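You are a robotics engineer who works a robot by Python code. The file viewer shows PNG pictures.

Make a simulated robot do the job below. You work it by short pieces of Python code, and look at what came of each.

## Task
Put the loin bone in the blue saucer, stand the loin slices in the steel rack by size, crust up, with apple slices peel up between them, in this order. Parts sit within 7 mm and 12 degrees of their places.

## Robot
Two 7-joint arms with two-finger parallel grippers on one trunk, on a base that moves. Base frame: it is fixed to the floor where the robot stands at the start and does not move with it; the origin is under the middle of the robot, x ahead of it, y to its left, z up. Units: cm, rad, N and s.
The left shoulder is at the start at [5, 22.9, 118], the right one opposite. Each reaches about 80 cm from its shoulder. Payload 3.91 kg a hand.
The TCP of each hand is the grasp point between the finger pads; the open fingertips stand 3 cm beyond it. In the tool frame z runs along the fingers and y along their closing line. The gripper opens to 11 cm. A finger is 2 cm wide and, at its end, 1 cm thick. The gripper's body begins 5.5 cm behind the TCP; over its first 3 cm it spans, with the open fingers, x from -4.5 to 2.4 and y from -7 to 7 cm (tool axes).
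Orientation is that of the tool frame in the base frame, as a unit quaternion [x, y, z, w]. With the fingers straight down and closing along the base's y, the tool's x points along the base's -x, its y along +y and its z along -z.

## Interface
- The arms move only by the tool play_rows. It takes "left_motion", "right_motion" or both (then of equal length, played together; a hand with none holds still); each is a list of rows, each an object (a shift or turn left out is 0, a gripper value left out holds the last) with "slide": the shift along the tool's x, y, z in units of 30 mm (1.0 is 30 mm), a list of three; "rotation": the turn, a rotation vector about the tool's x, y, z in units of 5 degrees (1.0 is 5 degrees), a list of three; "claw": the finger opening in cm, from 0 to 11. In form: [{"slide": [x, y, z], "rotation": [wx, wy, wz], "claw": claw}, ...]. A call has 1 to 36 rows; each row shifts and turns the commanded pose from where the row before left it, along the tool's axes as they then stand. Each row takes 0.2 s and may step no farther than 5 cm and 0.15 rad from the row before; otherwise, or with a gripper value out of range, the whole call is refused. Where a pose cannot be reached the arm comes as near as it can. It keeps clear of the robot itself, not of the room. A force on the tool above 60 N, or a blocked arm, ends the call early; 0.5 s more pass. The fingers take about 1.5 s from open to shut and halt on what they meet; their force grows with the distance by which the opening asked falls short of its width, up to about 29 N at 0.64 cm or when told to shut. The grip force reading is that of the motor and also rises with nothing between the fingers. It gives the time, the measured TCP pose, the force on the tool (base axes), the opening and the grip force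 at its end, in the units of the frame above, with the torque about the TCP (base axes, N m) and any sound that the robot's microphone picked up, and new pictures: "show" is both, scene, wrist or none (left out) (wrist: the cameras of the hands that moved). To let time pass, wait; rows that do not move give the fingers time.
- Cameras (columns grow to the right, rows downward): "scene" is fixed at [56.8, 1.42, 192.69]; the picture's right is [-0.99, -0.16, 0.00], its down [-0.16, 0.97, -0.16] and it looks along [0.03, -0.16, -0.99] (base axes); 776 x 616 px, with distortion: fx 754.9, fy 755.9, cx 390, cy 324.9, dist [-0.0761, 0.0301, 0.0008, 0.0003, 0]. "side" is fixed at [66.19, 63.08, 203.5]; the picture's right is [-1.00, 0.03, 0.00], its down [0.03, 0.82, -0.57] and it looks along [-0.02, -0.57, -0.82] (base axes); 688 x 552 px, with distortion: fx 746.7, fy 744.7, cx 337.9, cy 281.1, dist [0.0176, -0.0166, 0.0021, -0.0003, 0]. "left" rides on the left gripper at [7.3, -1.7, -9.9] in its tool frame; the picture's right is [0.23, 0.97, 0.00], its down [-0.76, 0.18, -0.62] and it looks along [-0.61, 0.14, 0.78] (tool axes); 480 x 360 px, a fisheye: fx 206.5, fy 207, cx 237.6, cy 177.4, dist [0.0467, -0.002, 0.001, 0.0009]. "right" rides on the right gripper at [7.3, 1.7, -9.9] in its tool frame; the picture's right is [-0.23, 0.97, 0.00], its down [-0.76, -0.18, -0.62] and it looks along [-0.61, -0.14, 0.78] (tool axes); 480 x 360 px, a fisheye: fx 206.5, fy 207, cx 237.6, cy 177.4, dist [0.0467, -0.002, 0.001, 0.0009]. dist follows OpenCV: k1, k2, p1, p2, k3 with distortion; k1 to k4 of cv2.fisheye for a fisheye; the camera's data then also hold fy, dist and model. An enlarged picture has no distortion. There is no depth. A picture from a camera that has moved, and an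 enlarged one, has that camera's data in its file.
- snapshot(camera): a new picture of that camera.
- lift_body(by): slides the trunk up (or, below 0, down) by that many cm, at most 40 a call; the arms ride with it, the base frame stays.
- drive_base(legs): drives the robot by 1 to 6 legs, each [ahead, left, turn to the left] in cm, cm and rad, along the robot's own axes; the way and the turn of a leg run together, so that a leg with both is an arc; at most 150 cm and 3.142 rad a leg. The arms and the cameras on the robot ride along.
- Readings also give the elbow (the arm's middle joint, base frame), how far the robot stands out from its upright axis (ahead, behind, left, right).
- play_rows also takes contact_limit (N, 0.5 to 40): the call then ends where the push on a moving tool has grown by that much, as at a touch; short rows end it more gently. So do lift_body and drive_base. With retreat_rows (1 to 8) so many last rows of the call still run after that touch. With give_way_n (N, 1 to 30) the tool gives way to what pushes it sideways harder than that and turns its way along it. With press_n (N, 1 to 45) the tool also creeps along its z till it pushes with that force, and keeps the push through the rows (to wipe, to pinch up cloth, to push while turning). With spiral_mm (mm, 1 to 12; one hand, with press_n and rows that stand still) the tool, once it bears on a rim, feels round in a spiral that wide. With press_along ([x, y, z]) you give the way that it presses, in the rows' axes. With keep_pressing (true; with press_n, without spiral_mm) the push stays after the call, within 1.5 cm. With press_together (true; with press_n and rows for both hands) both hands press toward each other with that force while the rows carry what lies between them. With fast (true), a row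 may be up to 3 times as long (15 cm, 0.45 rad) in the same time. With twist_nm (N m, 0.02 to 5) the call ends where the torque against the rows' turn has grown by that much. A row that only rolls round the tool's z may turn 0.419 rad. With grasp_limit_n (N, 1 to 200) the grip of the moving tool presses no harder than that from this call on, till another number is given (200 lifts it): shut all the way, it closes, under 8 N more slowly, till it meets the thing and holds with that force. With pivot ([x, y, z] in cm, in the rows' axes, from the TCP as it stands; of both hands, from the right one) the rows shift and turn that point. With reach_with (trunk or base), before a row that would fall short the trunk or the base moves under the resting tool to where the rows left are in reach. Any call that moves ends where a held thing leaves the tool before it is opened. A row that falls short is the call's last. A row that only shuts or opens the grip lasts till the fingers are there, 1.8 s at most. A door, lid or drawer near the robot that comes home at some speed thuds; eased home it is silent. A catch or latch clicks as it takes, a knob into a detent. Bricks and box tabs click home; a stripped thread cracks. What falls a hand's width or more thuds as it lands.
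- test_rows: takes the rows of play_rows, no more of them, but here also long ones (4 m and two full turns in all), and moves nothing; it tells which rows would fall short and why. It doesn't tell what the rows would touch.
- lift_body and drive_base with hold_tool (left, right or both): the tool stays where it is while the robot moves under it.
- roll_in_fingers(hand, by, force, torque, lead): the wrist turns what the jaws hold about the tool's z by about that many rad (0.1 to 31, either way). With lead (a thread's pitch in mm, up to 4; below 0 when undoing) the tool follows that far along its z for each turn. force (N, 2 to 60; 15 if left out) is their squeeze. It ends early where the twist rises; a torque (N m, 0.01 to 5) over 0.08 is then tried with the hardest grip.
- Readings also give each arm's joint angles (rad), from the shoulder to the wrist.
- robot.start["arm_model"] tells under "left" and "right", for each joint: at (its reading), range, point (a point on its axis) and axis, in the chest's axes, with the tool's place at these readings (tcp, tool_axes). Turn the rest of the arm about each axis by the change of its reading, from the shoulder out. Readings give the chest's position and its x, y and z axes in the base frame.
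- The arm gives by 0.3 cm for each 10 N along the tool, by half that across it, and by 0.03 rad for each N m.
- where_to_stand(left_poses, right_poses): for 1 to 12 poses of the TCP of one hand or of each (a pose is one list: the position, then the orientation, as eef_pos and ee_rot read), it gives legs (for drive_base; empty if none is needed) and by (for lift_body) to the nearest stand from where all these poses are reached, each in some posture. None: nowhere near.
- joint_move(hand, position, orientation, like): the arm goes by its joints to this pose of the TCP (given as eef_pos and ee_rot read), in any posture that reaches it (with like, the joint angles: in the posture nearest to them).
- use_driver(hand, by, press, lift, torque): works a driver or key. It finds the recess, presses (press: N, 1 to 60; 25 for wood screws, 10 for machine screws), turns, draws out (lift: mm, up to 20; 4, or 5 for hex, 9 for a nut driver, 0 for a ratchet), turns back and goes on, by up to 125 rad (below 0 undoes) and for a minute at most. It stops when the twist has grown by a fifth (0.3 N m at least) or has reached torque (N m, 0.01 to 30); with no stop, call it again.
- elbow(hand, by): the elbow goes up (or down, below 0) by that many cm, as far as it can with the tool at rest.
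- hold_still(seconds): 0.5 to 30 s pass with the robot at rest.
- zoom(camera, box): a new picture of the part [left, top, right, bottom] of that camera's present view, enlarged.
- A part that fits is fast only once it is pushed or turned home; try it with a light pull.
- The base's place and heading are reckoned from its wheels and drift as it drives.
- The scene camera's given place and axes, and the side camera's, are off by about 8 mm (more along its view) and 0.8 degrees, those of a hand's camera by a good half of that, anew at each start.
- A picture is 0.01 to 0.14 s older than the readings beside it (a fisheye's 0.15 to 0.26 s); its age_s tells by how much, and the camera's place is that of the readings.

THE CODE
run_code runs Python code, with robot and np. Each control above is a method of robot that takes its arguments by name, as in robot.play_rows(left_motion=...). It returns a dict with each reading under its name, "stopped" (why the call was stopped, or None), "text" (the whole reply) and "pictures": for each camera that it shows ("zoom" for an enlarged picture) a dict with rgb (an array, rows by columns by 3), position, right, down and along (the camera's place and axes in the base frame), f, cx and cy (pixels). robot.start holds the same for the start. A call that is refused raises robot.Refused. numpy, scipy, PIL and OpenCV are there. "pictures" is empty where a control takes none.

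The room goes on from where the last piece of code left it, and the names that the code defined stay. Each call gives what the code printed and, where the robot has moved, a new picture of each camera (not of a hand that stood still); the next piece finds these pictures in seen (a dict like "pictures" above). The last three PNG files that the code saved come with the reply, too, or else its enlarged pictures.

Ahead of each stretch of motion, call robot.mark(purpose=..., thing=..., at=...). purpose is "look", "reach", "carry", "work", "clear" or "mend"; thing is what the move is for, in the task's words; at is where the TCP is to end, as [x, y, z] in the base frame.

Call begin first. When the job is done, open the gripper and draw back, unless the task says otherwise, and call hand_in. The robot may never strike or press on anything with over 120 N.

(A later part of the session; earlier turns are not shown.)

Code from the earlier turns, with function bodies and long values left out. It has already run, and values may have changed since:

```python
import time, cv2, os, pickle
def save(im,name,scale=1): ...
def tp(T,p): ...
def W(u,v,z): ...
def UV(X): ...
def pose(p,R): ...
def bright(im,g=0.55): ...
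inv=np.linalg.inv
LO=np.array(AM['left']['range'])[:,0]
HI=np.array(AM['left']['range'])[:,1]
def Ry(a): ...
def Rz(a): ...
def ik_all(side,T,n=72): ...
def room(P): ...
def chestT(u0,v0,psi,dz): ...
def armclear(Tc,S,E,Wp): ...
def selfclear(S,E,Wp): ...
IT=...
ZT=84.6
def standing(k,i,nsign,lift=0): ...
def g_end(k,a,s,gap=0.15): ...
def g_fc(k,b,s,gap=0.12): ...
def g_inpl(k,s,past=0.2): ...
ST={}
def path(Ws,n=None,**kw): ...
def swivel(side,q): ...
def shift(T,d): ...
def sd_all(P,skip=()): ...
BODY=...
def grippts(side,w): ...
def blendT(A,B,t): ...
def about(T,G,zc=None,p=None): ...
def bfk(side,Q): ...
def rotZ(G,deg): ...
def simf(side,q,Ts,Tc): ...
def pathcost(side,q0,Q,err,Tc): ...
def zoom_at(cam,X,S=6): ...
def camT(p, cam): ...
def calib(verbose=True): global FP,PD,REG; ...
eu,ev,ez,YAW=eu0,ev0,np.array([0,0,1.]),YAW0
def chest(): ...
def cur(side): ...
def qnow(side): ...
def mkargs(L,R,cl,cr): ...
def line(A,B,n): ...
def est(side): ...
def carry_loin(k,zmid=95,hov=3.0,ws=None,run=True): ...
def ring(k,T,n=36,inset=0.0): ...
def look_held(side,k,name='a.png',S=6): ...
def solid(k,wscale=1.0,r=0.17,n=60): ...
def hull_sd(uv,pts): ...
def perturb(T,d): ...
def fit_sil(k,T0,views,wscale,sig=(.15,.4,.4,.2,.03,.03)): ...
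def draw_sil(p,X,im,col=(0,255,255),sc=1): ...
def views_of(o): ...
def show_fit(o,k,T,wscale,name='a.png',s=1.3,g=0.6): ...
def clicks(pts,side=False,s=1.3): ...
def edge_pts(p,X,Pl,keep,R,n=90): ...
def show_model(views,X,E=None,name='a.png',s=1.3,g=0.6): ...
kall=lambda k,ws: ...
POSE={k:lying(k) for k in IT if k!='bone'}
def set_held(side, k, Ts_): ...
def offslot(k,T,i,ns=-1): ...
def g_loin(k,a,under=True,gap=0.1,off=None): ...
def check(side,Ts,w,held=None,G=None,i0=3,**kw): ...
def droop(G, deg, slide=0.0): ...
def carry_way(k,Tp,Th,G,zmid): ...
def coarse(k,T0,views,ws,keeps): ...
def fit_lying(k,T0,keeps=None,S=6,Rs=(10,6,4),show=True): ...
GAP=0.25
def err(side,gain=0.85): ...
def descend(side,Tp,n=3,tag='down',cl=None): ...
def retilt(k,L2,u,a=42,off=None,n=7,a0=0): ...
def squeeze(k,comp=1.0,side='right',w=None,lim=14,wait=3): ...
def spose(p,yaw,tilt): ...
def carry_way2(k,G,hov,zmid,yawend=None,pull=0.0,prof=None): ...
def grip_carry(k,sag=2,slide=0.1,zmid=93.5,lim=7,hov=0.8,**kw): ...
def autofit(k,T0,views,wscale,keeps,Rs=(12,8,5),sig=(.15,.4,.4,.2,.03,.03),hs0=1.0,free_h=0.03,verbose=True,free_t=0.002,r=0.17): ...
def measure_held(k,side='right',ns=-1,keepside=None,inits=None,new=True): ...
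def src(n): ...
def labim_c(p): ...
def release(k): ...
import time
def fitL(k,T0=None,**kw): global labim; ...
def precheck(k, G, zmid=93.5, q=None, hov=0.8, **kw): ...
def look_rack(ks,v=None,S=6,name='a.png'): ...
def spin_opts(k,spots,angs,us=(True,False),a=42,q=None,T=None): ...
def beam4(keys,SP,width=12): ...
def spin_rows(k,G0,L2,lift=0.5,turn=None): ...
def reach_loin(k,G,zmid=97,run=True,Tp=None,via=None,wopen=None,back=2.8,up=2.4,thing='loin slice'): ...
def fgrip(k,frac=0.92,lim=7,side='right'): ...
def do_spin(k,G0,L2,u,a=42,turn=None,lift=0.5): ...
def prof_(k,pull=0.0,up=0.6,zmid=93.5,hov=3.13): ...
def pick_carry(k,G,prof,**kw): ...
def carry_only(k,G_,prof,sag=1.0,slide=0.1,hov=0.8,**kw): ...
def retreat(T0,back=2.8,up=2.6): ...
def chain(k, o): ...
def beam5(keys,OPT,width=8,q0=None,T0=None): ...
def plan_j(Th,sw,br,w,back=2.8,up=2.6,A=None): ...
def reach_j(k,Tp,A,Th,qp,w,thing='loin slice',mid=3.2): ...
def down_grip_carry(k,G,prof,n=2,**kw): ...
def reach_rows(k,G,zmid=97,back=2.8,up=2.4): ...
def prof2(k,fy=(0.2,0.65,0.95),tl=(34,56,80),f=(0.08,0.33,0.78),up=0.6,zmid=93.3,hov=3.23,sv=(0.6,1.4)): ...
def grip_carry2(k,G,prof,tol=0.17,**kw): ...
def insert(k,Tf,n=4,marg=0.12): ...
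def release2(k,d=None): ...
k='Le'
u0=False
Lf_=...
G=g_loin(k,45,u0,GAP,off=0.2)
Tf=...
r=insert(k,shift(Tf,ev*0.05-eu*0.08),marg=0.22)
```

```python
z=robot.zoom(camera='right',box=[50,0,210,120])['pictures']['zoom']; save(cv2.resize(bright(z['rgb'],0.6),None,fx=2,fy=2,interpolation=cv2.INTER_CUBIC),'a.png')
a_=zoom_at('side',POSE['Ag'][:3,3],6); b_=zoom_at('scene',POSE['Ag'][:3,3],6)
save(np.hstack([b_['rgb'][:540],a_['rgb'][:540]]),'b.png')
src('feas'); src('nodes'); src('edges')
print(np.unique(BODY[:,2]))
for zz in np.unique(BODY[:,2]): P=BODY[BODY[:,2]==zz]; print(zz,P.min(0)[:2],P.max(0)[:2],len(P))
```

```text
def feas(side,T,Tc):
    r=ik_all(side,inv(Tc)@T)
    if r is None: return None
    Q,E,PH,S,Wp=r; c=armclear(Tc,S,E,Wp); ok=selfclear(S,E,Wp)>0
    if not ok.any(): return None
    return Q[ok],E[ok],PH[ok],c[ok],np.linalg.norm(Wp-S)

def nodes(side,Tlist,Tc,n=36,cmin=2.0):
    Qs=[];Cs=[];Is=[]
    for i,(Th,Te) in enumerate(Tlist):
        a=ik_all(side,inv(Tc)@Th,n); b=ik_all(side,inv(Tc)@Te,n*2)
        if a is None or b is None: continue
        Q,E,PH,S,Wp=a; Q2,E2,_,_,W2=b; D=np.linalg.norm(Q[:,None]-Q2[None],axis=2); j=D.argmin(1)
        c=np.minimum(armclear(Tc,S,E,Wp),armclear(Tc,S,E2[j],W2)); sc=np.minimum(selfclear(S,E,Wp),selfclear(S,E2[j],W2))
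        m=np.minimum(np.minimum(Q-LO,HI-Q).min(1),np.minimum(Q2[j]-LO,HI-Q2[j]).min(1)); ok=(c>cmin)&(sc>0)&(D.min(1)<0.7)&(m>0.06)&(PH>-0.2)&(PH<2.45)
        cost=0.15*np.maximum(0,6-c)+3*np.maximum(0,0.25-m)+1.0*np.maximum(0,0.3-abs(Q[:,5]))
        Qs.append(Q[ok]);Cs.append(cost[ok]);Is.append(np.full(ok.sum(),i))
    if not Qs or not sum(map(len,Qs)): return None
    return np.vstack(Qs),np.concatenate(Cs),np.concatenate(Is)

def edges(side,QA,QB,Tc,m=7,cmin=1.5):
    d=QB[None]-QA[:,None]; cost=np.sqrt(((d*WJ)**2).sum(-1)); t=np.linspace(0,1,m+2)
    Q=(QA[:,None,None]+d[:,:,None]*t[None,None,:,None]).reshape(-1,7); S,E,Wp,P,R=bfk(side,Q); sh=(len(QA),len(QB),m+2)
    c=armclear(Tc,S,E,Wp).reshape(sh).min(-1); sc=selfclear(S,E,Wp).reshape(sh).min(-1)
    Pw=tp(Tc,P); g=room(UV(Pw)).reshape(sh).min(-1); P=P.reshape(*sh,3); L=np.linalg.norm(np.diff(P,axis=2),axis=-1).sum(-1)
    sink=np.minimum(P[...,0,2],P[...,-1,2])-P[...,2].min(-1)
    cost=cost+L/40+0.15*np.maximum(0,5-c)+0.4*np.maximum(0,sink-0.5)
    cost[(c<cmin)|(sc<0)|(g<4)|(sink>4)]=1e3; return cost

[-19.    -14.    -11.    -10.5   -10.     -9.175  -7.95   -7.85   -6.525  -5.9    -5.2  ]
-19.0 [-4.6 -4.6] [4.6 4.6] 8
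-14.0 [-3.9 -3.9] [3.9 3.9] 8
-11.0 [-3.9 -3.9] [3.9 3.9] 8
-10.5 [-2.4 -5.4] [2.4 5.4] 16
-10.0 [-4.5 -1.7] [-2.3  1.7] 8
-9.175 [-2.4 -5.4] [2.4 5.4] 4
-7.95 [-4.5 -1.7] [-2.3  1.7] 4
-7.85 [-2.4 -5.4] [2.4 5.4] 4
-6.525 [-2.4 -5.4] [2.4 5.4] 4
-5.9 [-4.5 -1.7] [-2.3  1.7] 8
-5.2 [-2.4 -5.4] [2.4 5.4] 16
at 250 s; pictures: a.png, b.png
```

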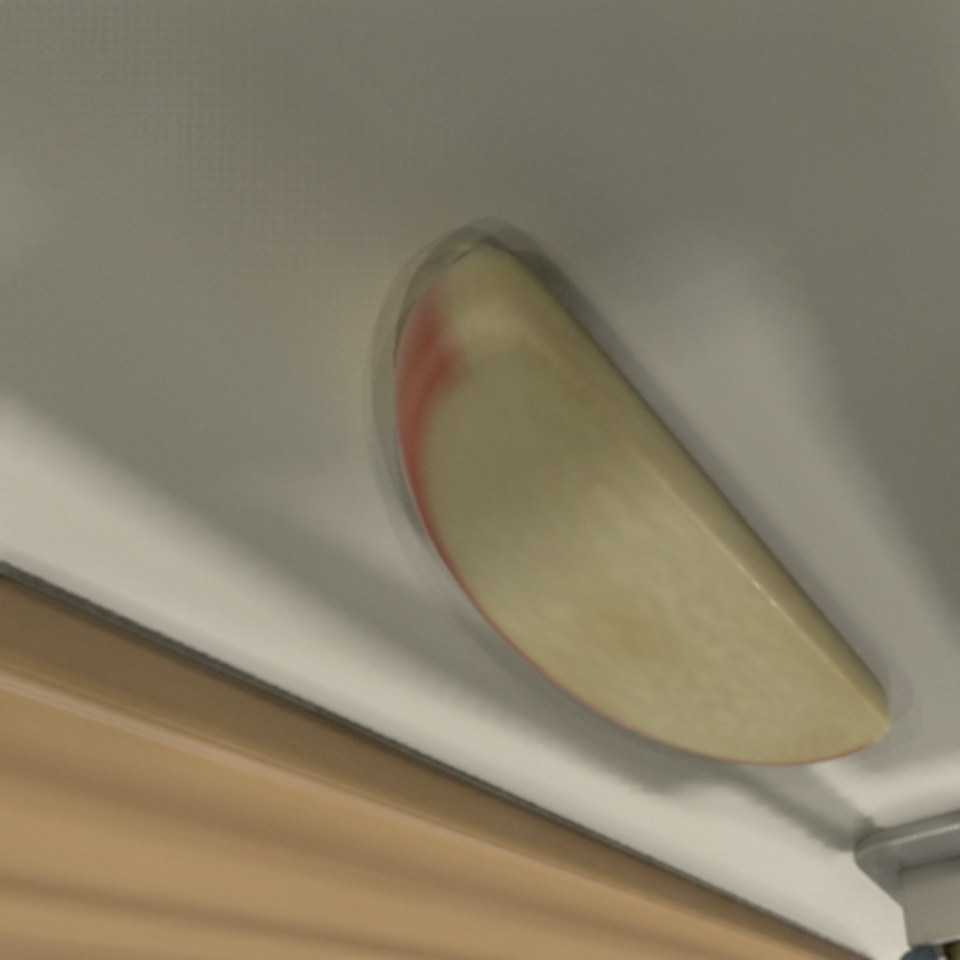

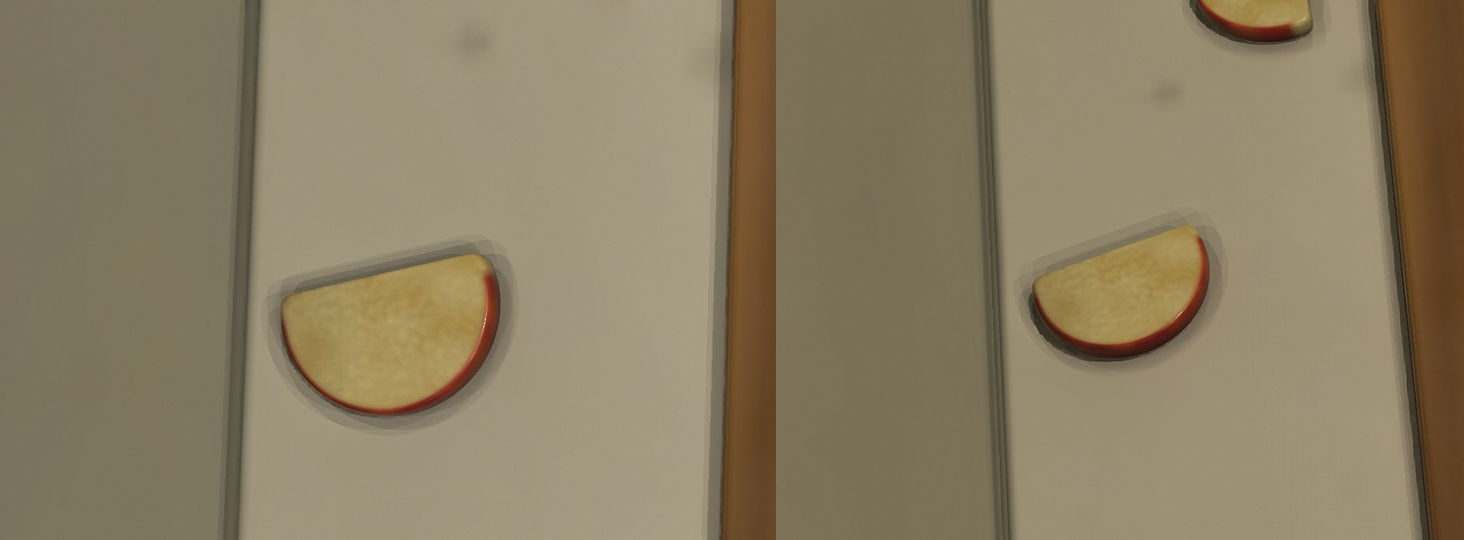

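```python
APP=['Aa','Ab','Ac','Ad','Ae','Af','Ag','Ah','Ai']
def score(side,T,Tc,n=36,swr=(-10,150)):
    r=ik_all(side,inv(Tc)@T,n)
    if r is None: return (-9,None,0)
    Q,E,PH,S,Wp=r; c=armclear(Tc,S,E,Wp); sc=selfclear(S,E,Wp); m=np.minimum(Q-LO,HI-Q); m[:,3]=np.minimum(m[:,3],Q[:,3]-0.2); m=m.min(1); d=np.degrees(PH)
    s=np.minimum.reduce([c/5,m/0.25,(sc+1)/3,np.full(len(Q),1.3)]); s[(d<swr[0])|(d>swr[1])]=-9; j=s.argmax()
    return s[j],Q[j],d[j]
def put_pose(i,s,lift): return standing('Aa',i,-1,lift)@g_inpl('Aa',s)
def pick_opts(k,bs=(0,15,-15,25,-25,35,-35,45,-45,52,-52),mis=(0,)):
    out=[]
    for b in bs:
        for s in(1,-1):
            for m in mis:
                G=rotZ(g_fc(k,b,s,0.15),m); T=POSE[k]@G; d=sd_all(tp(T,grippts('right',4.7)),(k,)); P=UV(tp(T,grippts('right',4.7)))
                d['room']=min((P[:,1]+54).min(),(100.8-P[:,0]).min(),room(P[P[:,2]>ZT+1.5]).min())
                if min(d.values())>0.45: out.append(((b,s,m),G,min(d.values())))
    return out
PO={k:pick_opts(k) for k in APP}
for k in APP: print(k,[(o[0][:2],round(o[2],1)) for o in PO[k]])
res=[]
for v0 in(6,2,-2,-6,-10):
    for psi in(-30,-24,-18,-12,-6,0,6):
        for dz in(-2,3.5,10):
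            Tc=chestT(11.3,v0,psi,dz)
            sl=[max(min(score('left',put_pose(i,s,l),Tc)[0] for l in(1.8,9)) for s in(1,-1)) for i in(0,4,8)]
            pk=[max([score('right',POSE[k]@o[1],Tc)[0] for o in PO[k] if abs(o[0][0])<=45]+[-9]) for k in APP[:4]]
            res.append((min(min(sl[:2]),min(pk)),v0,psi,dz,np.round(sl,1),np.round(pk,1)))
res.sort(key=lambda a:-a[0])
for r_ in res[:25]: print(*r_)
```

```text
Aa [((0, 1), np.float64(0.9)), ((15, 1), np.float64(1.4)), ((25, 1), np.float64(1.7)), ((35, 1), np.float64(1.5)), ((35, -1), np.float64(1.5)), ((45, 1), np.float64(1.5)), ((45, -1), np.float64(1.5)), ((52, 1), np.float64(1.5)), ((52, -1), np.float64(1.6))]
Ab [((0, 1), np.float64(0.8)), ((0, -1), np.float64(1.8)), ((15, 1), np.float64(1.4)), ((15, -1), np.float64(1.4)), ((-15, 1), np.float64(1.2)), ((-15, -1), np.float64(1.1)), ((25, 1), np.float64(1.7)), ((25, -1), np.float64(1.7)), ((35, 1), np.float64(1.3)), ((35, -1), np.float64(1.3)), ((45, 1), np.float64(0.9)), ((45, -1), np.float64(0.9)), ((52, -1), np.float64(0.6))]
Ac [((0, 1), np.float64(1.8)), ((0, -1), np.float64(1.8)), ((15, 1), np.float64(1.4)), ((15, -1), np.float64(1.4)), ((-15, 1), np.float64(1.4)), ((-15, -1), np.float64(1.4)), ((25, 1), np.float64(1.7)), ((25, -1), np.float64(1.7)), ((-25, 1), np.float64(1.7)), ((-25, -1), np.float64(1.4)), ((35, -1), np.float64(1.5)), ((45, -1), np.float64(1.1))]
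Ad [((0, 1), np.float64(1.8)), ((0, -1), np.float64(1.8)), ((15, 1), np.float64(1.4)), ((15, -1), np.float64(1.4)), ((-15, 1), np.float64(1.4)), ((-15, -1), np.float64(1.4)), ((25, 1), np.float64(1.7)), ((25, -1), np.float64(1.7)), ((-25, 1), np.float64(1.7)), ((-25, -1), np.float64(1.7)), ((-35, 1), np.float64(1.5)), ((-35, -1), np.float64(1.5)), ((-45, 1), np.float64(0.6)), ((-45, -1), np.float64(0.6))]
Ae [((0, 1), np.float64(1.1)), ((15, 1), np.float64(1.4)), ((15, -1), np.float64(1.3)), ((25, 1), np.float64(1.7)), ((25, -1), np.float64(1.7)), ((35, 1), np.float64(1.5)), ((35, -1), np.float64(1.5)), ((45, 1), np.float64(1.1)), ((45, -1), np.float64(0.7))]
Af [((0, -1), np.float64(0.6)), ((15, 1), np.float64(0.5)), ((15, -1), np.float64(0.5)), ((-15, 1), np.float64(0.5)), ((-15, -1), np.float64(0.5)), ((25, 1), np.float64(0.6)), ((25, -1), np.float64(0.6)), ((-25, 1), np.float64(0.5)), ((-25, -1), np.float64(0.5)), ((35, 1), np.float64(0.5)), ((35, -1), np.float64(0.5)), ((-35, 1), np.float64(0.5)), ((-35, -1), np.float64(0.5)), ((45, 1), np.float64(0.5)), ((45, -1), np.float64(0.5)), ((-45, 1), np.float64(0.5)), ((-45, -1), np.float64(0.5))]
Ag [((15, 1), np.float64(1.3)), ((25, 1), np.float64(1.7)), ((35, 1), np.float64(1.5)), ((35, -1), np.float64(1.5)), ((45, 1), np.float64(1.3)), ((45, -1), np.float64(1.5)), ((52, -1), np.float64(1.4))]
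Ah [((0, -1), np.float64(0.8)), ((-15, 1), np.float64(1.0)), ((-15, -1), np.float64(1.0)), ((-25, 1), np.float64(1.3)), ((-25, -1), np.float64(1.3)), ((-35, 1), np.float64(1.5)), ((-35, -1), np.float64(1.5)), ((-45, 1), np.float64(1.5)), ((-45, -1), np.float64(1.3)), ((-52, 1), np.float64(1.6))]
Ai [((0, 1), np.float64(1.6)), ((15, 1), np.float64(1.4)), ((25, 1), np.float64(1.2)), ((25, -1), np.float64(1.2)), ((35, 1), np.float64(1.2)), ((35, -1), np.float64(1.2)), ((45, 1), np.float64(1.2)), ((45, -1), np.float64(1.2)), ((52, -1), np.float64(1.3))]
1.2069416320357789 2 -24 3.5 [1.3 1.3 1.3] [1.3 1.3 1.2 1.3]
1.2046356548560555 2 -30 -2 [1.3 1.3 1.1] [1.2 1.3 1.3 1.3]
1.171786198266699 -2 -30 3.5 [1.3 1.3 0.8] [1.2 1.3 1.2 1.3]
1.1663558034900439 -2 -24 10 [1.3 1.3 1.3] [1.3 1.3 1.2 1.3]
1.1041352126903845 2 -24 -2 [1.3 1.3 1.3] [1.1 1.3 1.1 1.2]
1.098775853393198 -2 -18 10 [1.1 1.3 1.3] [1.3 1.3 1.1 1.3]
1.0424100467134518 2 -24 10 [1.1 1.3 1.3] [1.3 1.  1.3 1.3]
1.0418909101349427 -6 -30 10 [1.3 1.3 0.8] [1.3 1.  1.  1.3]
0.9905741418239602 -2 -30 -2 [1.3 1.3 0.7] [1.  1.2 1.  1.1]
0.9782636597098922 -6 -24 10 [1.3 1.3 1.1] [1.3 1.2 1.  1.3]
0.9752178240558275 -2 -24 3.5 [1.3 1.3 1.2] [1.3 1.3 1.  1. ]
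0.9557639759290595 -6 -30 3.5 [1.3 1.3 0.5] [1. 1. 1. 1.]
0.9383559003586299 -10 -24 10 [1.3 1.3 0.9] [1.2 1.1 0.9 1.1]
0.9196773893016186 -6 -18 10 [1.3 1.3 1.3] [1.3 1.  0.9 1.1]
0.9130634376189912 -10 -30 10 [1.3 1.3 0.6] [1.2 1.2 0.9 1.3]
0.8535238412546855 6 -30 -2 [1.3 1.3 1.3] [1.3 0.9 1.3 1.3]
0.8535238412546855 6 -30 3.5 [1.3 1.3 1.3] [1.3 0.9 1.3 1.3]
0.8535238412546855 2 -30 3.5 [1.3 1.3 1.1] [1.3 0.9 1.3 1.3]
0.8535238412546855 -2 -30 10 [1.3 1.3 1.1] [1.3 0.9 1.3 1.3]
0.8434982991719178 -2 -24 -2 [1.3 1.3 1.1] [0.9 1.2 0.8 1. ]
0.8147835188515167 -10 -30 3.5 [1.3 1.2 0.3] [0.9 1.  0.8 1. ]
0.791634060097735 -2 -18 3.5 [1.2 1.3 1.3] [1.3 1.3 0.8 0.8]
0.7798439864888849 -10 -18 10 [1.3 1.3 1.2] [1.3 1.  0.8 0.9]
0.7759347490158468 2 -30 10 [1.3 1.3 1.3] [1.3 0.8 1.3 1.3]
0.7742466960656771 -6 -12 10 [1.1 1.3 1.3] [1.3 1.1 0.8 1. ]
at 250 s; pictures: none, as the robot has not moved
```

```python
def handclear(k,T,w):
    Pw=tp(T,grippts('right',w)); d=sd_all(Pw,(k,)); P=UV(Pw)
    d['room']=min((P[:,1]+54).min(),(100.8-P[:,0]).min(),room(P[P[:,2]>ZT+1.5]).min()); return min(d.values())
PE={}
for k in APP[4:]:
    PE[k]=[]
    for a in(-35,-45,-52):
        for s in(1,-1):
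            G=g_end(k,a,s,0.15); c=handclear(k,POSE[k]@G,6.3)
            if c>0.45: PE[k].append(((a,s),G,c))
    print(k,[(o[0],round(float(o[2]),1)) for o in PE[k]])
res=[]
for v0 in(-5,-9,-13,-17,-21):
    for psi in(15,20,25,30,35,40):
        for dz in(-8,-4,0):
            Tc=chestT(11.2,v0,psi,dz)
            sl=[max(min(score('left',put_pose(i,s,l),Tc)[0] for l in(1.8,9)) for s in(1,-1)) for i in(4,8)]
            pk=[max([score('right',POSE[k]@o[1],Tc)[0] for o in (PO[k] if k in('Ae','Ag','Ai') else PE[k])]+[-9]) for k in APP[4:]]
            res.append((round(min(min(sl),min(pk)),2),v0,psi,dz,np.round(sl,1),np.round(pk,1)))
res.sort(key=lambda a:-a[0])
for r_ in res[:14]: print(*r_)
```

```text
Ae []
Af [((-35, 1), 0.8), ((-35, -1), 0.8)]
Ag []
Ah [((-35, 1), 1.5), ((-35, -1), 1.5), ((-45, 1), 1.3), ((-45, -1), 1.5), ((-52, -1), 1.4)]
Ai [((-35, 1), 0.5), ((-35, -1), 0.5)]
0.38 -13 25 -8 [0.7 1.3] [1.3 0.9 1.3 1.3 0.4]
0.32 -21 40 -8 [0.3 1.3] [1.3 0.6 1.3 1.3 1.1]
0.32 -21 40 -4 [0.3 1.3] [1.3 0.6 1.3 1.3 1.1]
0.31 -17 35 -8 [0.3 1.3] [1.3 0.9 1.3 1.3 1.1]
0.31 -17 35 -4 [0.3 1.3] [1.3 0.7 1.3 1.3 1.1]
0.3 -17 30 -8 [0.7 1.3] [1.3 0.5 1.3 1.3 0.3]
0.27 -17 35 0 [0.3 1.3] [1.3 1.1 1.3 1.3 0.3]
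0.26 -13 30 -8 [0.3 1.3] [1.3 0.7 1.3 1.3 1.1]
0.26 -13 30 -4 [0.3 1.3] [1.3 1.  1.3 1.3 1.1]
0.26 -13 30 0 [0.3 1.3] [1.3 1.3 1.3 1.3 0.4]
0.18 -9 25 -8 [0.2 1.3] [1.3 1.1 1.3 1.3 1.1]
0.18 -9 25 -4 [0.2 1.3] [0.9 1.3 1.3 1.3 1.1]
-9 -5 15 -8 [0.5 1.3] [-9.   1.3  1.3  1.  -9. ]
-9 -5 15 -4 [0.5 1.3] [-9.   1.3  1.1 -9.  -9. ]
at 250 s; pictures: none, as the robot has not moved
```

```python
STA=(11.3,2,-24,3.5); TcA=chestT(*STA)
def Hpose(u,v,z,th,lam=0,rho=0):
    R0=standing('Aa',0,-1)[:3,:3]   # crest up, top face to -v
    return pose(W(u,v,z),Rz(np.radians(th))@R0@Ry(np.radians(lam))@Rz(np.radians(rho)))
def allq(side,T,Tc,n=36,smin=0.6,swr=(-10,150)):
    r=ik_all(side,inv(Tc)@T,n)
    if r is None: return np.zeros((0,7)),np.zeros(0)
    Q,E,PH,S,Wp=r; c=armclear(Tc,S,E,Wp); sc=selfclear(S,E,Wp); m=np.minimum(Q-LO,HI-Q).min(1); d=np.degrees(PH)
    s=np.minimum.reduce([c/5,m/0.25,(sc+1)/3]); ok=(s>smin)&(d>swr[0])&(d<swr[1])&~((Q[:,1]>np.pi/2)&(Q[:,0]<0)); return Q[ok],d[ok]
for k in APP[:4]:
    for o in PO[k]:
        if abs(o[0][0])>25: continue
        Q,d=allq('right',POSE[k]@o[1],TcA)
        if len(Q):
            for br in(1,-1):
                m=Q[:,5]*br>0
                if m.any(): j=np.where(m)[0][0]; print(k,o[0][:2],'cam',UV((POSE[k]@o[1])[:3,0]).round(1),br,sorted(set(d[m].round().astype(int).tolist())),Q[j].round(2))
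for i in(0,3):
    for s in(1,-1):
        T=put_pose(i,s,2); Q,d=allq('left',T,TcA)
        for br in(1,-1):
            m=Q[:,5]*br>0
            if m.any(): j=np.where(m)[0][m.sum()//2]; print('slot',i,s,'cam',UV(T[:3,0]).round(1),br,sorted(set(d[m].round().astype(int).tolist())),Q[j].round(2))
print(qnow('left'),swivel('left',qnow('left')),UV(cur('left')[:3,3]),UV(cur('left')[:3,:3].T).round(2))
```

```text
Aa (15, 1) cam [ 0.   1.  -0.3] 1 [50] [ 0.71  0.59 -0.65  1.42 -2.58  1.75 -1.57]
Aa (15, 1) cam [ 0.   1.  -0.3] -1 [0, 30, 40, 50] [ 0.56  0.06  0.09  1.42 -0.24 -1.84  1.  ]
Aa (25, 1) cam [ 0.   0.9 -0.4] -1 [0, 10, 20, 30, 40, 50] [ 0.5   0.02  0.04  1.47 -0.4  -1.77  1.02]
Ab (0, 1) cam [0.8 0.6 0. ] 1 [30, 40, 50, 60, 70, 80, 90, 100, 110, 120, 130] [ 0.9   0.24 -0.46  0.93 -2.63  1.72 -0.89]
Ab (0, 1) cam [0.8 0.6 0. ] -1 [0, 10, 20, 30, 40, 50, 60, 70, 80, 90, 100, 110, 120, 130] [ 0.85  0.02  0.02  0.93  0.   -1.78  2.02]
Ab (0, -1) cam [-0.8 -0.6  0. ] 1 [30, 40, 50, 60, 70, 130] [ 0.86  0.28 -0.43  0.99 -2.63  1.75  2.23]
Ab (0, -1) cam [-0.8 -0.6  0. ] -1 [0, 10, 20, 30, 40, 50, 60, 70, 130] [ 0.81  0.04  0.04  0.99  0.   -1.81 -1.16]
Ab (15, 1) cam [ 0.8  0.6 -0.3] 1 [40, 50, 60, 70, 80, 90, 100, 110, 120, 130] [ 1.03  0.2  -0.69  0.74 -2.67  1.78 -0.84]
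Ab (15, 1) cam [ 0.8  0.6 -0.3] -1 [0, 10, 20, 30, 40, 50, 60, 70, 80, 90, 100, 110, 120, 130] [ 0.94 -0.03 -0.02  0.74 -0.23 -1.81  2.04]
Ab (15, -1) cam [-0.8 -0.6  0.3] 1 [40, 50, 60, 70, 80, 90, 100, 110, 120, 130] [ 1.03  0.2  -0.69  0.74 -2.67  1.78  2.3 ]
Ab (15, -1) cam [-0.8 -0.6  0.3] -1 [0, 10, 20, 30, 40, 50, 60, 70, 80, 90, 100, 110, 120, 130] [ 0.94 -0.03 -0.02  0.74 -0.23 -1.81 -1.1 ]
Ab (25, 1) cam [ 0.7  0.6 -0.4] 1 [50, 60, 70, 80, 90, 100, 110, 120, 130] [ 1.15  0.1  -0.9   0.48 -2.63  1.75 -0.83]
Ab (25, 1) cam [ 0.7  0.6 -0.4] -1 [0, 10, 20, 30, 40, 50, 60, 70, 80, 90, 100, 110, 120, 130] [ 1.06 -0.08 -0.04  0.48 -0.37 -1.77  2.1 ]
Ab (25, -1) cam [-0.7 -0.6  0.4] 1 [50, 60, 70, 80, 90, 100, 110, 120, 130] [ 1.15  0.1  -0.9   0.48 -2.63  1.75  2.31]
Ab (25, -1) cam [-0.7 -0.6  0.4] -1 [0, 10, 20, 30, 40, 50, 60, 70, 80, 90, 100, 110, 120, 130] [ 1.06 -0.08 -0.04  0.48 -0.37 -1.77 -1.04]
Ac (0, 1) cam [-0.  1.  0.] 1 [50] [ 0.68  0.55 -0.73  1.61 -2.3   1.8  -1.36]
Ac (0, 1) cam [-0.  1.  0.] -1 [50] [ 0.68  0.55 -0.73  1.61  0.84 -1.8   1.79]
Ac (0, -1) cam [ 0. -1.  0.] 1 [50] [ 0.68  0.57 -0.7   1.57 -2.3   1.79  1.73]
Ac (0, -1) cam [ 0. -1.  0.] -1 [50] [ 0.68  0.57 -0.7   1.57  0.84 -1.79 -1.41]
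Ac (15, 1) cam [-0.   1.  -0.3] 1 [60] [ 0.8   0.6  -0.98  1.66 -2.43  1.8  -1.2 ]
Ac (15, 1) cam [-0.   1.  -0.3] -1 [60] [ 0.8   0.6  -0.98  1.66  0.71 -1.8   1.94]
Ac (15, -1) cam [ 0.  -1.   0.3] 1 [60] [ 0.8   0.6  -0.98  1.66 -2.43  1.8   1.94]
Ac (15, -1) cam [ 0.  -1.   0.3] -1 [60] [ 0.8   0.6  -0.98  1.66  0.71 -1.8  -1.2 ]
Ac (-15, 1) cam [-0.   1.   0.3] 1 [40, 50] [ 0.62  0.49 -0.48  1.47 -2.19  1.84 -1.55]
Ac (-15, 1) cam [-0.   1.   0.3] -1 [40, 50] [ 0.62  0.49 -0.48  1.47  0.96 -1.84  1.59]
Ac (-15, -1) cam [ 0.  -1.  -0.3] 1 [40, 50] [ 0.62  0.49 -0.48  1.47 -2.19  1.84  1.59]
Ac (-15, -1) cam [ 0.  -1.  -0.3] -1 [40, 50] [ 0.62  0.49 -0.48  1.47  0.96 -1.84 -1.55]
Ac (25, 1) cam [-0.   0.9 -0.4] 1 [130] [ 1.77  0.4  -2.41  1.68 -1.78  1.12 -0.65]
Ac (25, 1) cam [-0.   0.9 -0.4] -1 [130] [ 1.77  0.4  -2.41  1.68  1.36 -1.12  2.49]
Ac (25, -1) cam [ 0.  -0.9  0.4] 1 [130] [ 1.77  0.4  -2.41  1.68 -1.78  1.12  2.49]
Ac (25, -1) cam [ 0.  -0.9  0.4] -1 [130] [ 1.77  0.4  -2.41  1.68  1.36 -1.12 -0.65]
Ad (0, 1) cam [-0.2  1.   0. ] 1 [30, 40, 50, 60, 70, 80, 110, 120, 130] [ 0.74  0.21 -0.54  1.3  -2.62  1.86 -1.68]
Ad (0, 1) cam [-0.2  1.   0. ] -1 [30, 40, 50, 60, 70, 80, 110, 120, 130] [ 0.74  0.21 -0.54  1.3   0.52 -1.86  1.46]
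Ad (0, -1) cam [ 0.2 -1.   0. ] 1 [30, 40, 50, 60, 70, 80, 110, 120, 130] [ 0.76  0.22 -0.52  1.25 -2.62  1.84  1.41]
Ad (0, -1) cam [ 0.2 -1.   0. ] -1 [30, 40, 50, 60, 70, 80, 110, 120, 130] [ 0.76  0.22 -0.52  1.25  0.52 -1.84 -1.73]
Ad (15, 1) cam [-0.1  1.  -0.3] 1 [50, 60, 70, 80, 90, 100, 110, 120, 130] [ 0.85  0.34 -0.91  1.38 -2.57  1.77 -1.45]
Ad (15, 1) cam [-0.1  1.  -0.3] -1 [40, 50, 60, 70, 80, 90, 100, 110, 120, 130] [ 0.77  0.27 -0.75  1.38  0.41 -1.82  1.59]
Ad (15, -1) cam [ 0.1 -1.   0.3] 1 [50, 60, 70, 80, 90, 100, 110, 120, 130] [ 0.85  0.34 -0.91  1.38 -2.57  1.77  1.69]
Ad (15, -1) cam [ 0.1 -1.   0.3] -1 [40, 50, 60, 70, 80, 90, 100, 110, 120, 130] [ 0.77  0.27 -0.75  1.38  0.41 -1.82 -1.55]
Ad (-15, 1) cam [-0.1  1.   0.3] 1 [30, 40, 50, 60, 70, 80, 110, 120, 130] [ 0.81  0.24 -0.48  1.11 -2.37  1.84 -1.77]
Ad (-15, 1) cam [-0.1  1.   0.3] -1 [30, 40, 50, 60, 70, 80, 110, 120, 130] [ 0.81  0.24 -0.48  1.11  0.77 -1.84  1.37]
Ad (-15, -1) cam [ 0.1 -1.  -0.3] 1 [30, 40, 50, 60, 70, 80, 110, 120, 130] [ 0.81  0.24 -0.48  1.11 -2.37  1.84  1.37]
Ad (-15, -1) cam [ 0.1 -1.  -0.3] -1 [30, 40, 50, 60, 70, 80, 110, 120, 130] [ 0.81  0.24 -0.48  1.11  0.77 -1.84 -1.77]
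Ad (25, 1) cam [-0.1  0.9 -0.4] 1 [60, 70, 80, 90, 100, 110, 120, 130] [ 0.93  0.36 -1.13  1.41 -2.6   1.76 -1.3 ]
Ad (25, 1) cam [-0.1  0.9 -0.4] -1 [0, 10, 40, 50, 60, 70, 80, 90, 100, 110, 120, 130] [ 0.52 -0.14 -0.25  1.41 -0.43 -1.8   1.15]
Ad (25, -1) cam [ 0.1 -0.9  0.4] 1 [60, 70, 80, 90, 100, 110, 120, 130] [ 0.93  0.36 -1.13  1.41 -2.6   1.76  1.84]
Ad (25, -1) cam [ 0.1 -0.9  0.4] -1 [0, 10, 40, 50, 60, 70, 80, 90, 100, 110, 120, 130] [ 0.52 -0.14 -0.25  1.41 -0.43 -1.8  -1.99]
Ad (-25, 1) cam [-0.1  0.9  0.4] 1 [30, 40, 50, 60, 70, 80, 90, 100, 110, 120, 130] [ 0.86  0.25 -0.46  0.96 -2.22  1.84 -1.84]
Ad (-25, 1) cam [-0.1  0.9  0.4] -1 [30, 40, 50, 60, 70, 80, 90, 100, 110, 120, 130] [ 0.86  0.25 -0.46  0.96  0.93 -1.84  1.3 ]
Ad (-25, -1) cam [ 0.1 -0.9 -0.4] 1 [30, 40, 50, 60, 70, 80, 90, 100, 110, 120, 130] [ 0.86  0.25 -0.46  0.96 -2.22  1.84  1.3 ]
Ad (-25, -1) cam [ 0.1 -0.9 -0.4] -1 [30, 40, 50, 60, 70, 80, 90, 100, 110, 120, 130] [ 0.86  0.25 -0.46  0.96  0.93 -1.84 -1.84]
slot 0 1 cam [-0. -1.  0.] 1 [30, 40, 50, 60, 70, 80, 90, 100, 110, 120, 130] [ 1.29 -0.09 -1.56  1.11 -1.83  1.48  0.06]
slot 0 -1 cam [0. 1. 0.] -1 [30, 40, 50, 60, 70, 80, 90, 100, 110, 120, 130] [ 1.29 -0.09 -1.56  1.11  1.31 -1.48  0.06]
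slot 3 1 cam [-0. -1.  0.] 1 [50, 60, 70, 80, 90, 100, 110, 120, 130, 140] [ 1.5   0.21 -1.86  1.57 -1.64  1.27  0.23]
slot 3 -1 cam [0. 1. 0.] -1 [50, 60, 70, 80, 90, 100, 110, 120, 130, 140] [ 1.5   0.21 -1.86  1.57  1.5  -1.27  0.23]
[ 1.62   1.162 -1.761  2.293 -1.763  1.007  0.246] 94.6914786955649 [ 39.694  37.726 100.983] [[ 0.78 -0.45  0.44]
 [-0.5  -0.87 -0.  ]
 [ 0.38 -0.22 -0.9 ]]
at 250 s; pictures: none, as the robot has not moved
```

```python
def rcarry(Tp,Th,G,zmid=96):
    cp=(Tp@inv(G))[:3,3]; ch=(Th@inv(G))[:3,3]; Ws=[Tp,(shift(Tp,ez*1.5),0.6)]
    for t,f,z in((0.15,0.12,cp[2]+5.5),(0.6,0.6,max(zmid+2,ch[2]-1))):
        p=cp*(1-f)+ch*f; p[2]=z; Ws.append(about(blendT(Tp,Th,t),G,p=p))
    return Ws+[Th]
def lcarry(H,i,GL,hov=None):
    hov=hov or 8.5; Te=standing('Aa',i,-1,hov)@GL; T0=H@GL; M=blendT(T0,Te,0.75); M[2,3]=max(M[2,3],Te[2,3]+2)
    return [T0,M,Te,standing('Aa',i,-1,1.9)@GL]
def chain_cost(side,q,Ts,Tc):
    Q,e=simf(side,q,Ts,Tc); c,m,cl,st_=pathcost(side,q,Q,e,Tc); c+=0.5*max(0,5-cl)+6*max(0,0.25-m)+3*max(0,0.45-np.abs(Q[:,5]).min()); return c,m,cl,st_,Q[-1]
def near_q(side,T,Tc,sw,br):
    r=ik_all(side,inv(Tc)@T,36)
    if r is None: return None
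    Q,E,PH,S,Wp=r; c=np.abs(np.degrees(PH)-sw)+1000*(Q[:,5]*br<0)+1000*(Q[:,1]>np.pi/2)*(Q[:,0]<0); j=c.argmin()
    return Q[j] if c[j]<6 and selfclear(S,E[j],Wp)[0]>0 else None
def evalR(Tc,H,ks,POk,sws=(30,50,70,130),bsel=None):
    best=None; rows={}
    for s in(1,-1):
        for br in(1,-1):
            for sw in sws:
                tot=0; det=[]
                for k in ks:
                    bb=None
                    for o,G,_ in POk[k]:
                        if o[1]!=s or (bsel and o[0] not in bsel[k]): continue
                        q=near_q('right',H@G,Tc,sw,br)
                        if q is None: continue
                        if (k,o) not in rows: rows[k,o]=path(rcarry(POSE[k]@G,H@G,G)[::-1],vl=6,va=0.22)
                        c,m,cl,st_,qe=chain_cost('right',q,rows[k,o],Tc); c+=0.02*abs(o[0])
                        if bb is None or c<bb[0]: bb=(c,k,o[:2],round(m,2),round(cl,1),round(st_,2),q.round(2),qe.round(2))
                    if bb is None: tot=1e3; break
                    tot+=bb[0]; det.append(bb)
                    if best and tot>best[0]: break
                if best is None or tot<best[0]: best=(tot,s,br,sw,det)
    return best
BS={'Aa':(15,25,35),'Ab':(0,15),'Ac':(0,15,25),'Ad':(0,15)}
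t0=time.time(); res=[]
for st in[(11.3,2,-24,3.5),(11.3,2,-24,9),(11.3,-2,-18,9),(11.3,2,-18,3.5),(11.3,6,-24,3.5)]:
    Tc=chestT(*st)
    for hp in[(48,-18,102,-45,0),(48,-18,102,-20,0),(48,-18,102,-70,0),(53,-18,102,-45,0),(48,-18,101,-45,-25),(48,-18,101,-45,25)]:
        b=evalR(Tc,Hpose(*hp),APP[:4],PO,bsel=BS); res.append((b[0],st,hp,b))
print(time.time()-t0); res.sort(key=lambda a:a[0])
for r_ in res[:12]: print(round(r_[0],1),r_[1],r_[2],r_[3][1:4])
for d in res[0][3][4]: print(*d)
print(UV(Hpose(48,-18,101,0,25)[:3,0]))
```

```text
18.650428295135498
7.9 (11.3, 2, -24, 9) (48, -18, 101, -45, 25) (1, -1, 30)
8.6 (11.3, 6, -24, 3.5) (48, -18, 101, -45, 25) (1, -1, 30)
9.4 (11.3, 2, -24, 3.5) (48, -18, 101, -45, 25) (1, -1, 30)
10.5 (11.3, 6, -24, 3.5) (48, -18, 102, -20, 0) (1, -1, 30)
10.8 (11.3, 6, -24, 3.5) (53, -18, 102, -45, 0) (1, -1, 30)
11.6 (11.3, 6, -24, 3.5) (48, -18, 102, -45, 0) (1, -1, 30)
11.7 (11.3, -2, -18, 9) (48, -18, 101, -45, 25) (1, -1, 30)
12.6 (11.3, 2, -18, 3.5) (48, -18, 101, -45, 25) (1, -1, 30)
12.8 (11.3, 2, -24, 9) (53, -18, 102, -45, 0) (1, -1, 30)
14.0 (11.3, 2, -24, 9) (48, -18, 102, -45, 0) (1, -1, 30)
14.0 (11.3, 2, -24, 3.5) (53, -18, 102, -45, 0) (1, -1, 30)
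14.0 (11.3, 2, -24, 3.5) (48, -18, 102, -45, 0) (1, 1, 30)
2.274706303389983 Aa (15, 1) 0.26 4.4 0.22 [ 0.05  0.46 -0.43  2.24  0.76 -0.91  1.19] [ 0.61  0.49 -0.55  1.31  0.42 -1.65  1.5 ]
2.567711354147749 Ab (0, 1) 0.31 4.3 0.23 [ 0.12  0.44 -0.36  2.13  1.15 -1.08  0.95] [ 0.86  0.18 -0.38  0.77  0.4  -1.58  2.18]
1.3337214021040598 Ac (0, 1) 0.25 7.4 0.2 [ 0.12  0.44 -0.36  2.13  1.15 -1.08  0.95] [ 0.54  0.44 -0.6   1.5   0.65 -1.74  1.66]
1.6974999065660552 Ad (0, 1) 0.31 8.7 0.21 [ 0.12  0.44 -0.36  2.13  1.15 -1.08  0.95] [ 0.74  0.26 -0.71  1.18  0.63 -1.66  1.51]
[-0.     0.423  0.906]
at 250 s; pictures: none, as the robot has not moved
```

```python
def handboxes(side,w):
    cy=1.7 if side=='right' else -1.7
    B=[((-2.4,-5.4,-10.5),(2.4,5.4,-5.2)),((-4.5,-1.7,-10),(-2.3,1.7,-5.9)),((-3.9,-3.9,-14),(3.9,3.9,-10.5)),((-4.6,-4.6,-24),(4.6,4.6,-14)),((6.3,cy-1.5,-12.6),(9.6,cy+1.5,-9.2)),((3,cy-1,-13.5),(7,cy+1,-11))]
    F=[((-1,min(s*w/2,s*(w/2+t)),z0),(1,max(s*w/2,s*(w/2+t)),z1)) for s in(1,-1) for t,z0,z1 in((1,0.3,3),(1.4,-3.8,0.3))]+[((-1.3,min(s*w/2,s*(w/2+1.5)),-6.3),(1.3,max(s*w/2,s*(w/2+1.5)),-3.8)) for s in(1,-1)]
    return np.array(B,float),np.array(F,float)
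def sd_boxes(P,B):
    d=np.maximum(B[None,:,0]-P[:,None],P[:,None]-B[None,:,1]); return (np.linalg.norm(np.maximum(d,0),axis=2)+np.minimum(d.max(2),0)).min(1)
def sd_seg(P,A,B,r):
    t=np.clip((P-A)@(B-A)/((B-A)@(B-A)),0,1); return np.linalg.norm(P-A-t[:,None]*(B-A),axis=1)-r
def sd_arm(P,side,T,q,Tc,w,fingers=False):
    B,F=handboxes(side,w); d=sd_boxes(tp(inv(T),P),np.vstack([B,F]) if fingers else B); S,E,Wp,_,_=bfk(side,q[None]); S,E,Wp=tp(Tc,np.array([S,E[0],Wp[0]]))
    return np.minimum.reduce([d,sd_seg(P,E,Wp,4.5),sd_seg(P,S,E,5.5),np.linalg.norm(P-E,axis=1)-7])
CAMP={c:camT(zoom_at(c,W(50,-10,90),2),c)['position'] for c in('scene','side')}; print({c:UV(np.array(v)) for c,v in CAMP.items()})
def visible(X,c,arms,Tc):
    out=[]
    for x in X:
        d=np.array(CAMP[c])-x; d/=np.linalg.norm(d); P=x+np.arange(2,50,0.8)[:,None]*d
        out.append(min(sd_arm(P,s,T,q,Tc,w).min() for s,T,q,w in arms)>0.1)
    return np.array(out)
KEY=np.array([[-0.87,2.4,0],[-0.87,-2.4,0],[-0.87,0,0],[0,2.6,0],[0,-2.6,0],[1.8,1.8,0],[1.8,-1.8,0]])
def evalL(Tc,H,slots,ss=(1,),sws=(50,70,90,110)):
    best=None
    for s in ss:
        GL=g_inpl('Aa',s,0.1); rows=[path(lcarry(H,i,GL),vl=6,va=0.22) for i in slots]
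        for br in(1,-1):
            for sw in sws:
                q=near_q('left',H@GL,Tc,sw,br)
                if q is None: continue
                cs=[chain_cost('left',q,r_,Tc) for r_ in rows]; c=sum(a[0] for a in cs)*4/len(slots)
                if best is None or c<best[0]: best=(c,s,br,sw,q.round(2),[np.round(a[1:4],2).tolist() for a in cs],cs[0][4].round(2))
    return best
BS1={'Aa':(15,),'Ab':(0,),'Ac':(0,),'Ad':(0,)}
rng=np.random.default_rng(0); t0=time.time(); res=[]
while time.time()-t0<55:
    st=[(11.3,2,-24,9),(11.3,6,-24,3.5),(11.3,6,-24,9),(11.3,4,-24,3.5)][rng.integers(4)]; Tc=chestT(*st)
    hp=tuple(np.round([rng.uniform(44,62),rng.uniform(-24,-6),rng.uniform(97,103),rng.uniform(-90,10),rng.uniform(15,50),rng.uniform(-20,20)]).tolist()); H=Hpose(*hp)
    l=evalL(Tc,H,(0,3),sws=(60,90,115))
    if l is None or l[0]>14: continue
    b=evalR(Tc,H,APP[:4],PO,sws=(30,45),bsel=BS1)
    if b[0]>20: continue
    arms=[('left',H@g_inpl('Aa',1,0.1),l[4],6.2),('right',H@g_fc('Ad',0,b[1],0.15),b[4][-1][6],3.5)]
    vis=[visible(tp(H,KEY),c,arms,Tc).mean() for c in('scene','side')]
    res.append((b[0]+l[0]-3*sum(vis),st,hp,b,l,vis))
res.sort(key=lambda a:a[0]); print(len(res))
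for r_ in res[:14]: print(round(r_[0],1),r_[1],r_[2],'R %.1f'%r_[3][0],r_[3][1:4],'L %.1f'%r_[4][0],r_[4][1:4],np.round(r_[5],2))
```

```text
{'scene': array([ 55.634,  -8.148, 193.677]), 'side': array([ 75.442,  51.147, 203.503])}
175
5.6 (11.3, 2, -24, 9) (54.0, -20.0, 102.0, -41.0, 50.0, -13.0) R 5.3 (1, -1, 30) L 5.4 (1, 1, 60) [1.   0.71]
5.9 (11.3, 2, -24, 9) (51.0, -20.0, 101.0, -26.0, 40.0, -17.0) R 5.5 (1, -1, 30) L 4.2 (1, 1, 60) [1.   0.29]
6.2 (11.3, 2, -24, 9) (52.0, -22.0, 99.0, -39.0, 32.0, -10.0) R 6.3 (1, -1, 30) L 3.7 (1, 1, 60) [1.   0.29]
6.5 (11.3, 2, -24, 9) (47.0, -12.0, 99.0, -57.0, 48.0, -12.0) R 6.7 (1, -1, 30) L 5.4 (1, 1, 60) [1.   0.86]
7.0 (11.3, 6, -24, 3.5) (59.0, -23.0, 99.0, -47.0, 49.0, 2.0) R 4.6 (1, 1, 45) L 7.5 (1, 1, 60) [1.   0.71]
7.0 (11.3, 2, -24, 9) (50.0, -20.0, 102.0, -32.0, 32.0, -10.0) R 6.4 (1, -1, 30) L 3.6 (1, 1, 60) [1. 0.]
7.2 (11.3, 4, -24, 3.5) (60.0, -16.0, 102.0, -41.0, 40.0, -7.0) R 5.9 (1, -1, 30) L 5.2 (1, 1, 60) [1.   0.29]
7.4 (11.3, 6, -24, 3.5) (60.0, -18.0, 100.0, -31.0, 40.0, -14.0) R 5.0 (1, 1, 45) L 6.3 (1, 1, 60) [1.   0.29]
7.4 (11.3, 4, -24, 3.5) (54.0, -22.0, 101.0, -73.0, 44.0, 7.0) R 6.4 (1, -1, 45) L 5.7 (1, 1, 60) [0.86 0.71]
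7.4 (11.3, 2, -24, 9) (54.0, -16.0, 99.0, -8.0, 38.0, -12.0) R 5.6 (1, -1, 30) L 4.8 (1, 1, 60) [1. 0.]
7.5 (11.3, 2, -24, 9) (57.0, -14.0, 102.0, -45.0, 29.0, -8.0) R 6.2 (1, -1, 30) L 4.3 (1, 1, 60) [1. 0.]
7.7 (11.3, 6, -24, 3.5) (56.0, -14.0, 102.0, -41.0, 32.0, -10.0) R 5.9 (1, -1, 45) L 5.6 (1, 1, 60) [1.   0.29]
7.7 (11.3, 6, -24, 3.5) (55.0, -22.0, 98.0, -58.0, 47.0, -1.0) R 5.4 (1, 1, 45) L 7.5 (1, 1, 60) [1.   0.71]
7.8 (11.3, 6, -24, 3.5) (62.0, -12.0, 101.0, -21.0, 29.0, -15.0) R 5.9 (1, -1, 30) L 5.8 (1, 1, 60) [1.   0.29]
at 250 s; pictures: 468_zoom.png, 469_zoom.png
```

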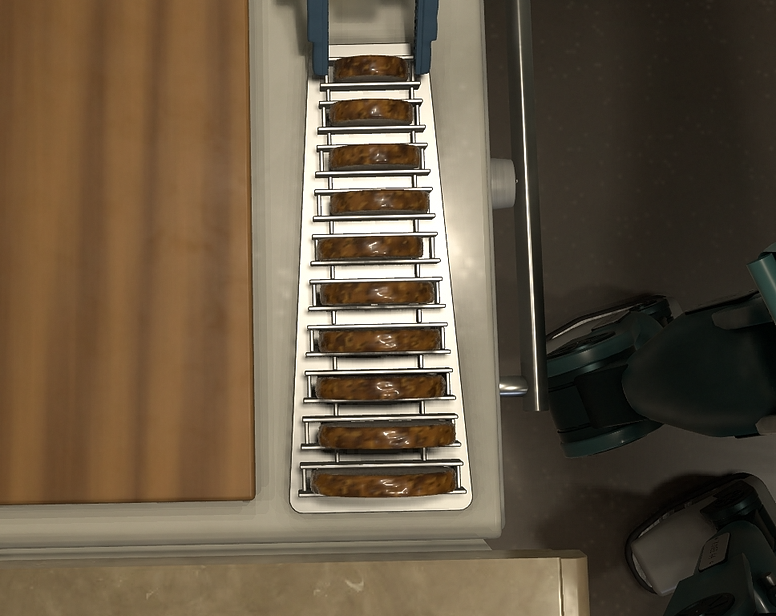

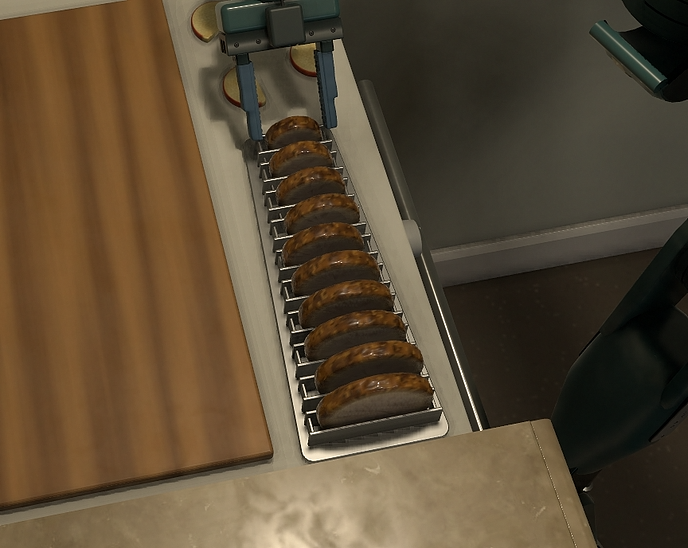

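```python
STA=(11.3,2,-24,9); TcA=chestT(*STA); HP=(53,-19,100.5,-46,48,-12); H=Hpose(*HP)
b=evalR(TcA,H,APP[:4],PO,sws=(20,30,40,50),bsel=BS); l=evalL(TcA,H,(0,3),sws=(50,60,70,90))
print(b[:4]); [print(*d) for d in b[4]]; print(l)
GL=g_inpl('Aa',1,0.1)
def handgap(TL_,wl,TR_,wr):
    B,F=handboxes('right',wr); P=tp(inv(TR_)@TL_,grippts('left',wl)); d1=sd_boxes(P,np.vstack([B,F])).min()
    B,F=handboxes('left',wl); P=tp(inv(TL_)@TR_,grippts('right',wr)); return min(d1,sd_boxes(P,np.vstack([B,F])).min())
for bb in(0,15,25,35,45,52):
    G=g_fc('Aa',bb,1,0.15); print(bb,[round(min(handgap(shift(H@GL,-(H@GL)[:3,2]*d),w,H@G,wr) for d in(0,0.5,1,2,3)),2) for w,wr in((6.3,3.5),(5.25,3.5),(5.25,4.3))])
M=chest()@inv(TcA)
TL_=M@H@GL; TR_=M@H@g_fc('Aa',0,1,0.15); pre=shift(TL_,-TL_[:3,2]*6)
Rr=line(cur('right'),shift(cur('right'),ez*8),2)+line(shift(cur('right'),ez*8),TR_,14); Ll=line(cur('left'),shift(pre,-TL_[:3,2]*6),16)
Ll+=line(Ll[-1],TL_,12); Rr+=[Rr[-1]]*12
print(robot.test_rows(**mkargs(Ll,Rr,6.3,3.5))['text'])
```

```text
(np.float64(5.3451968325509895), 1, -1, 30)
1.663860264562917 Aa (15, 1) 0.25 4.4 0.15 [ 0.49  0.3  -0.61  2.04  0.58 -1.49  1.56] [ 0.63  0.51 -0.59  1.31  0.45 -1.63  1.52]
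1.8453100460099527 Ab (0, 1) 0.27 4.3 0.21 [ 0.52  0.31 -0.54  1.94  0.91 -1.49  1.43] [ 0.87  0.2  -0.45  0.77  0.47 -1.56  2.2 ]
0.8563504022550325 Ac (0, 1) 0.23 7.3 0.11 [ 0.52  0.31 -0.54  1.94  0.91 -1.49  1.43] [ 0.56  0.46 -0.63  1.5   0.67 -1.72  1.67]
0.9796761197230874 Ad (0, 1) 0.27 9.3 0.19 [ 0.52  0.31 -0.54  1.94  0.91 -1.49  1.43] [ 0.75  0.28 -0.74  1.18  0.66 -1.65  1.52]
(np.float64(4.991252228237703), 1, 1, 50, array([ 1.03,  0.2 , -0.93,  1.07, -1.42,  1.68, -1.3 ]), [[0.27, 13.57, 0.26], [0.34, 11.95, 0.26]], array([ 1.08, -0.13, -1.4 ,  1.  , -2.1 ,  1.5 , -0.04]))
0 [np.float64(1.15), np.float64(0.62), np.float64(0.62)]
15 [np.float64(1.63), np.float64(1.1), np.float64(1.1)]
25 [np.float64(1.39), np.float64(0.87), np.float64(0.87)]
35 [np.float64(1.51), np.float64(0.99), np.float64(0.99)]
45 [np.float64(1.34), np.float64(0.97), np.float64(0.97)]
52 [np.float64(0.95), np.float64(0.63), np.float64(0.63)]
every row is in reach
at 250 s; pictures: scene, side
```

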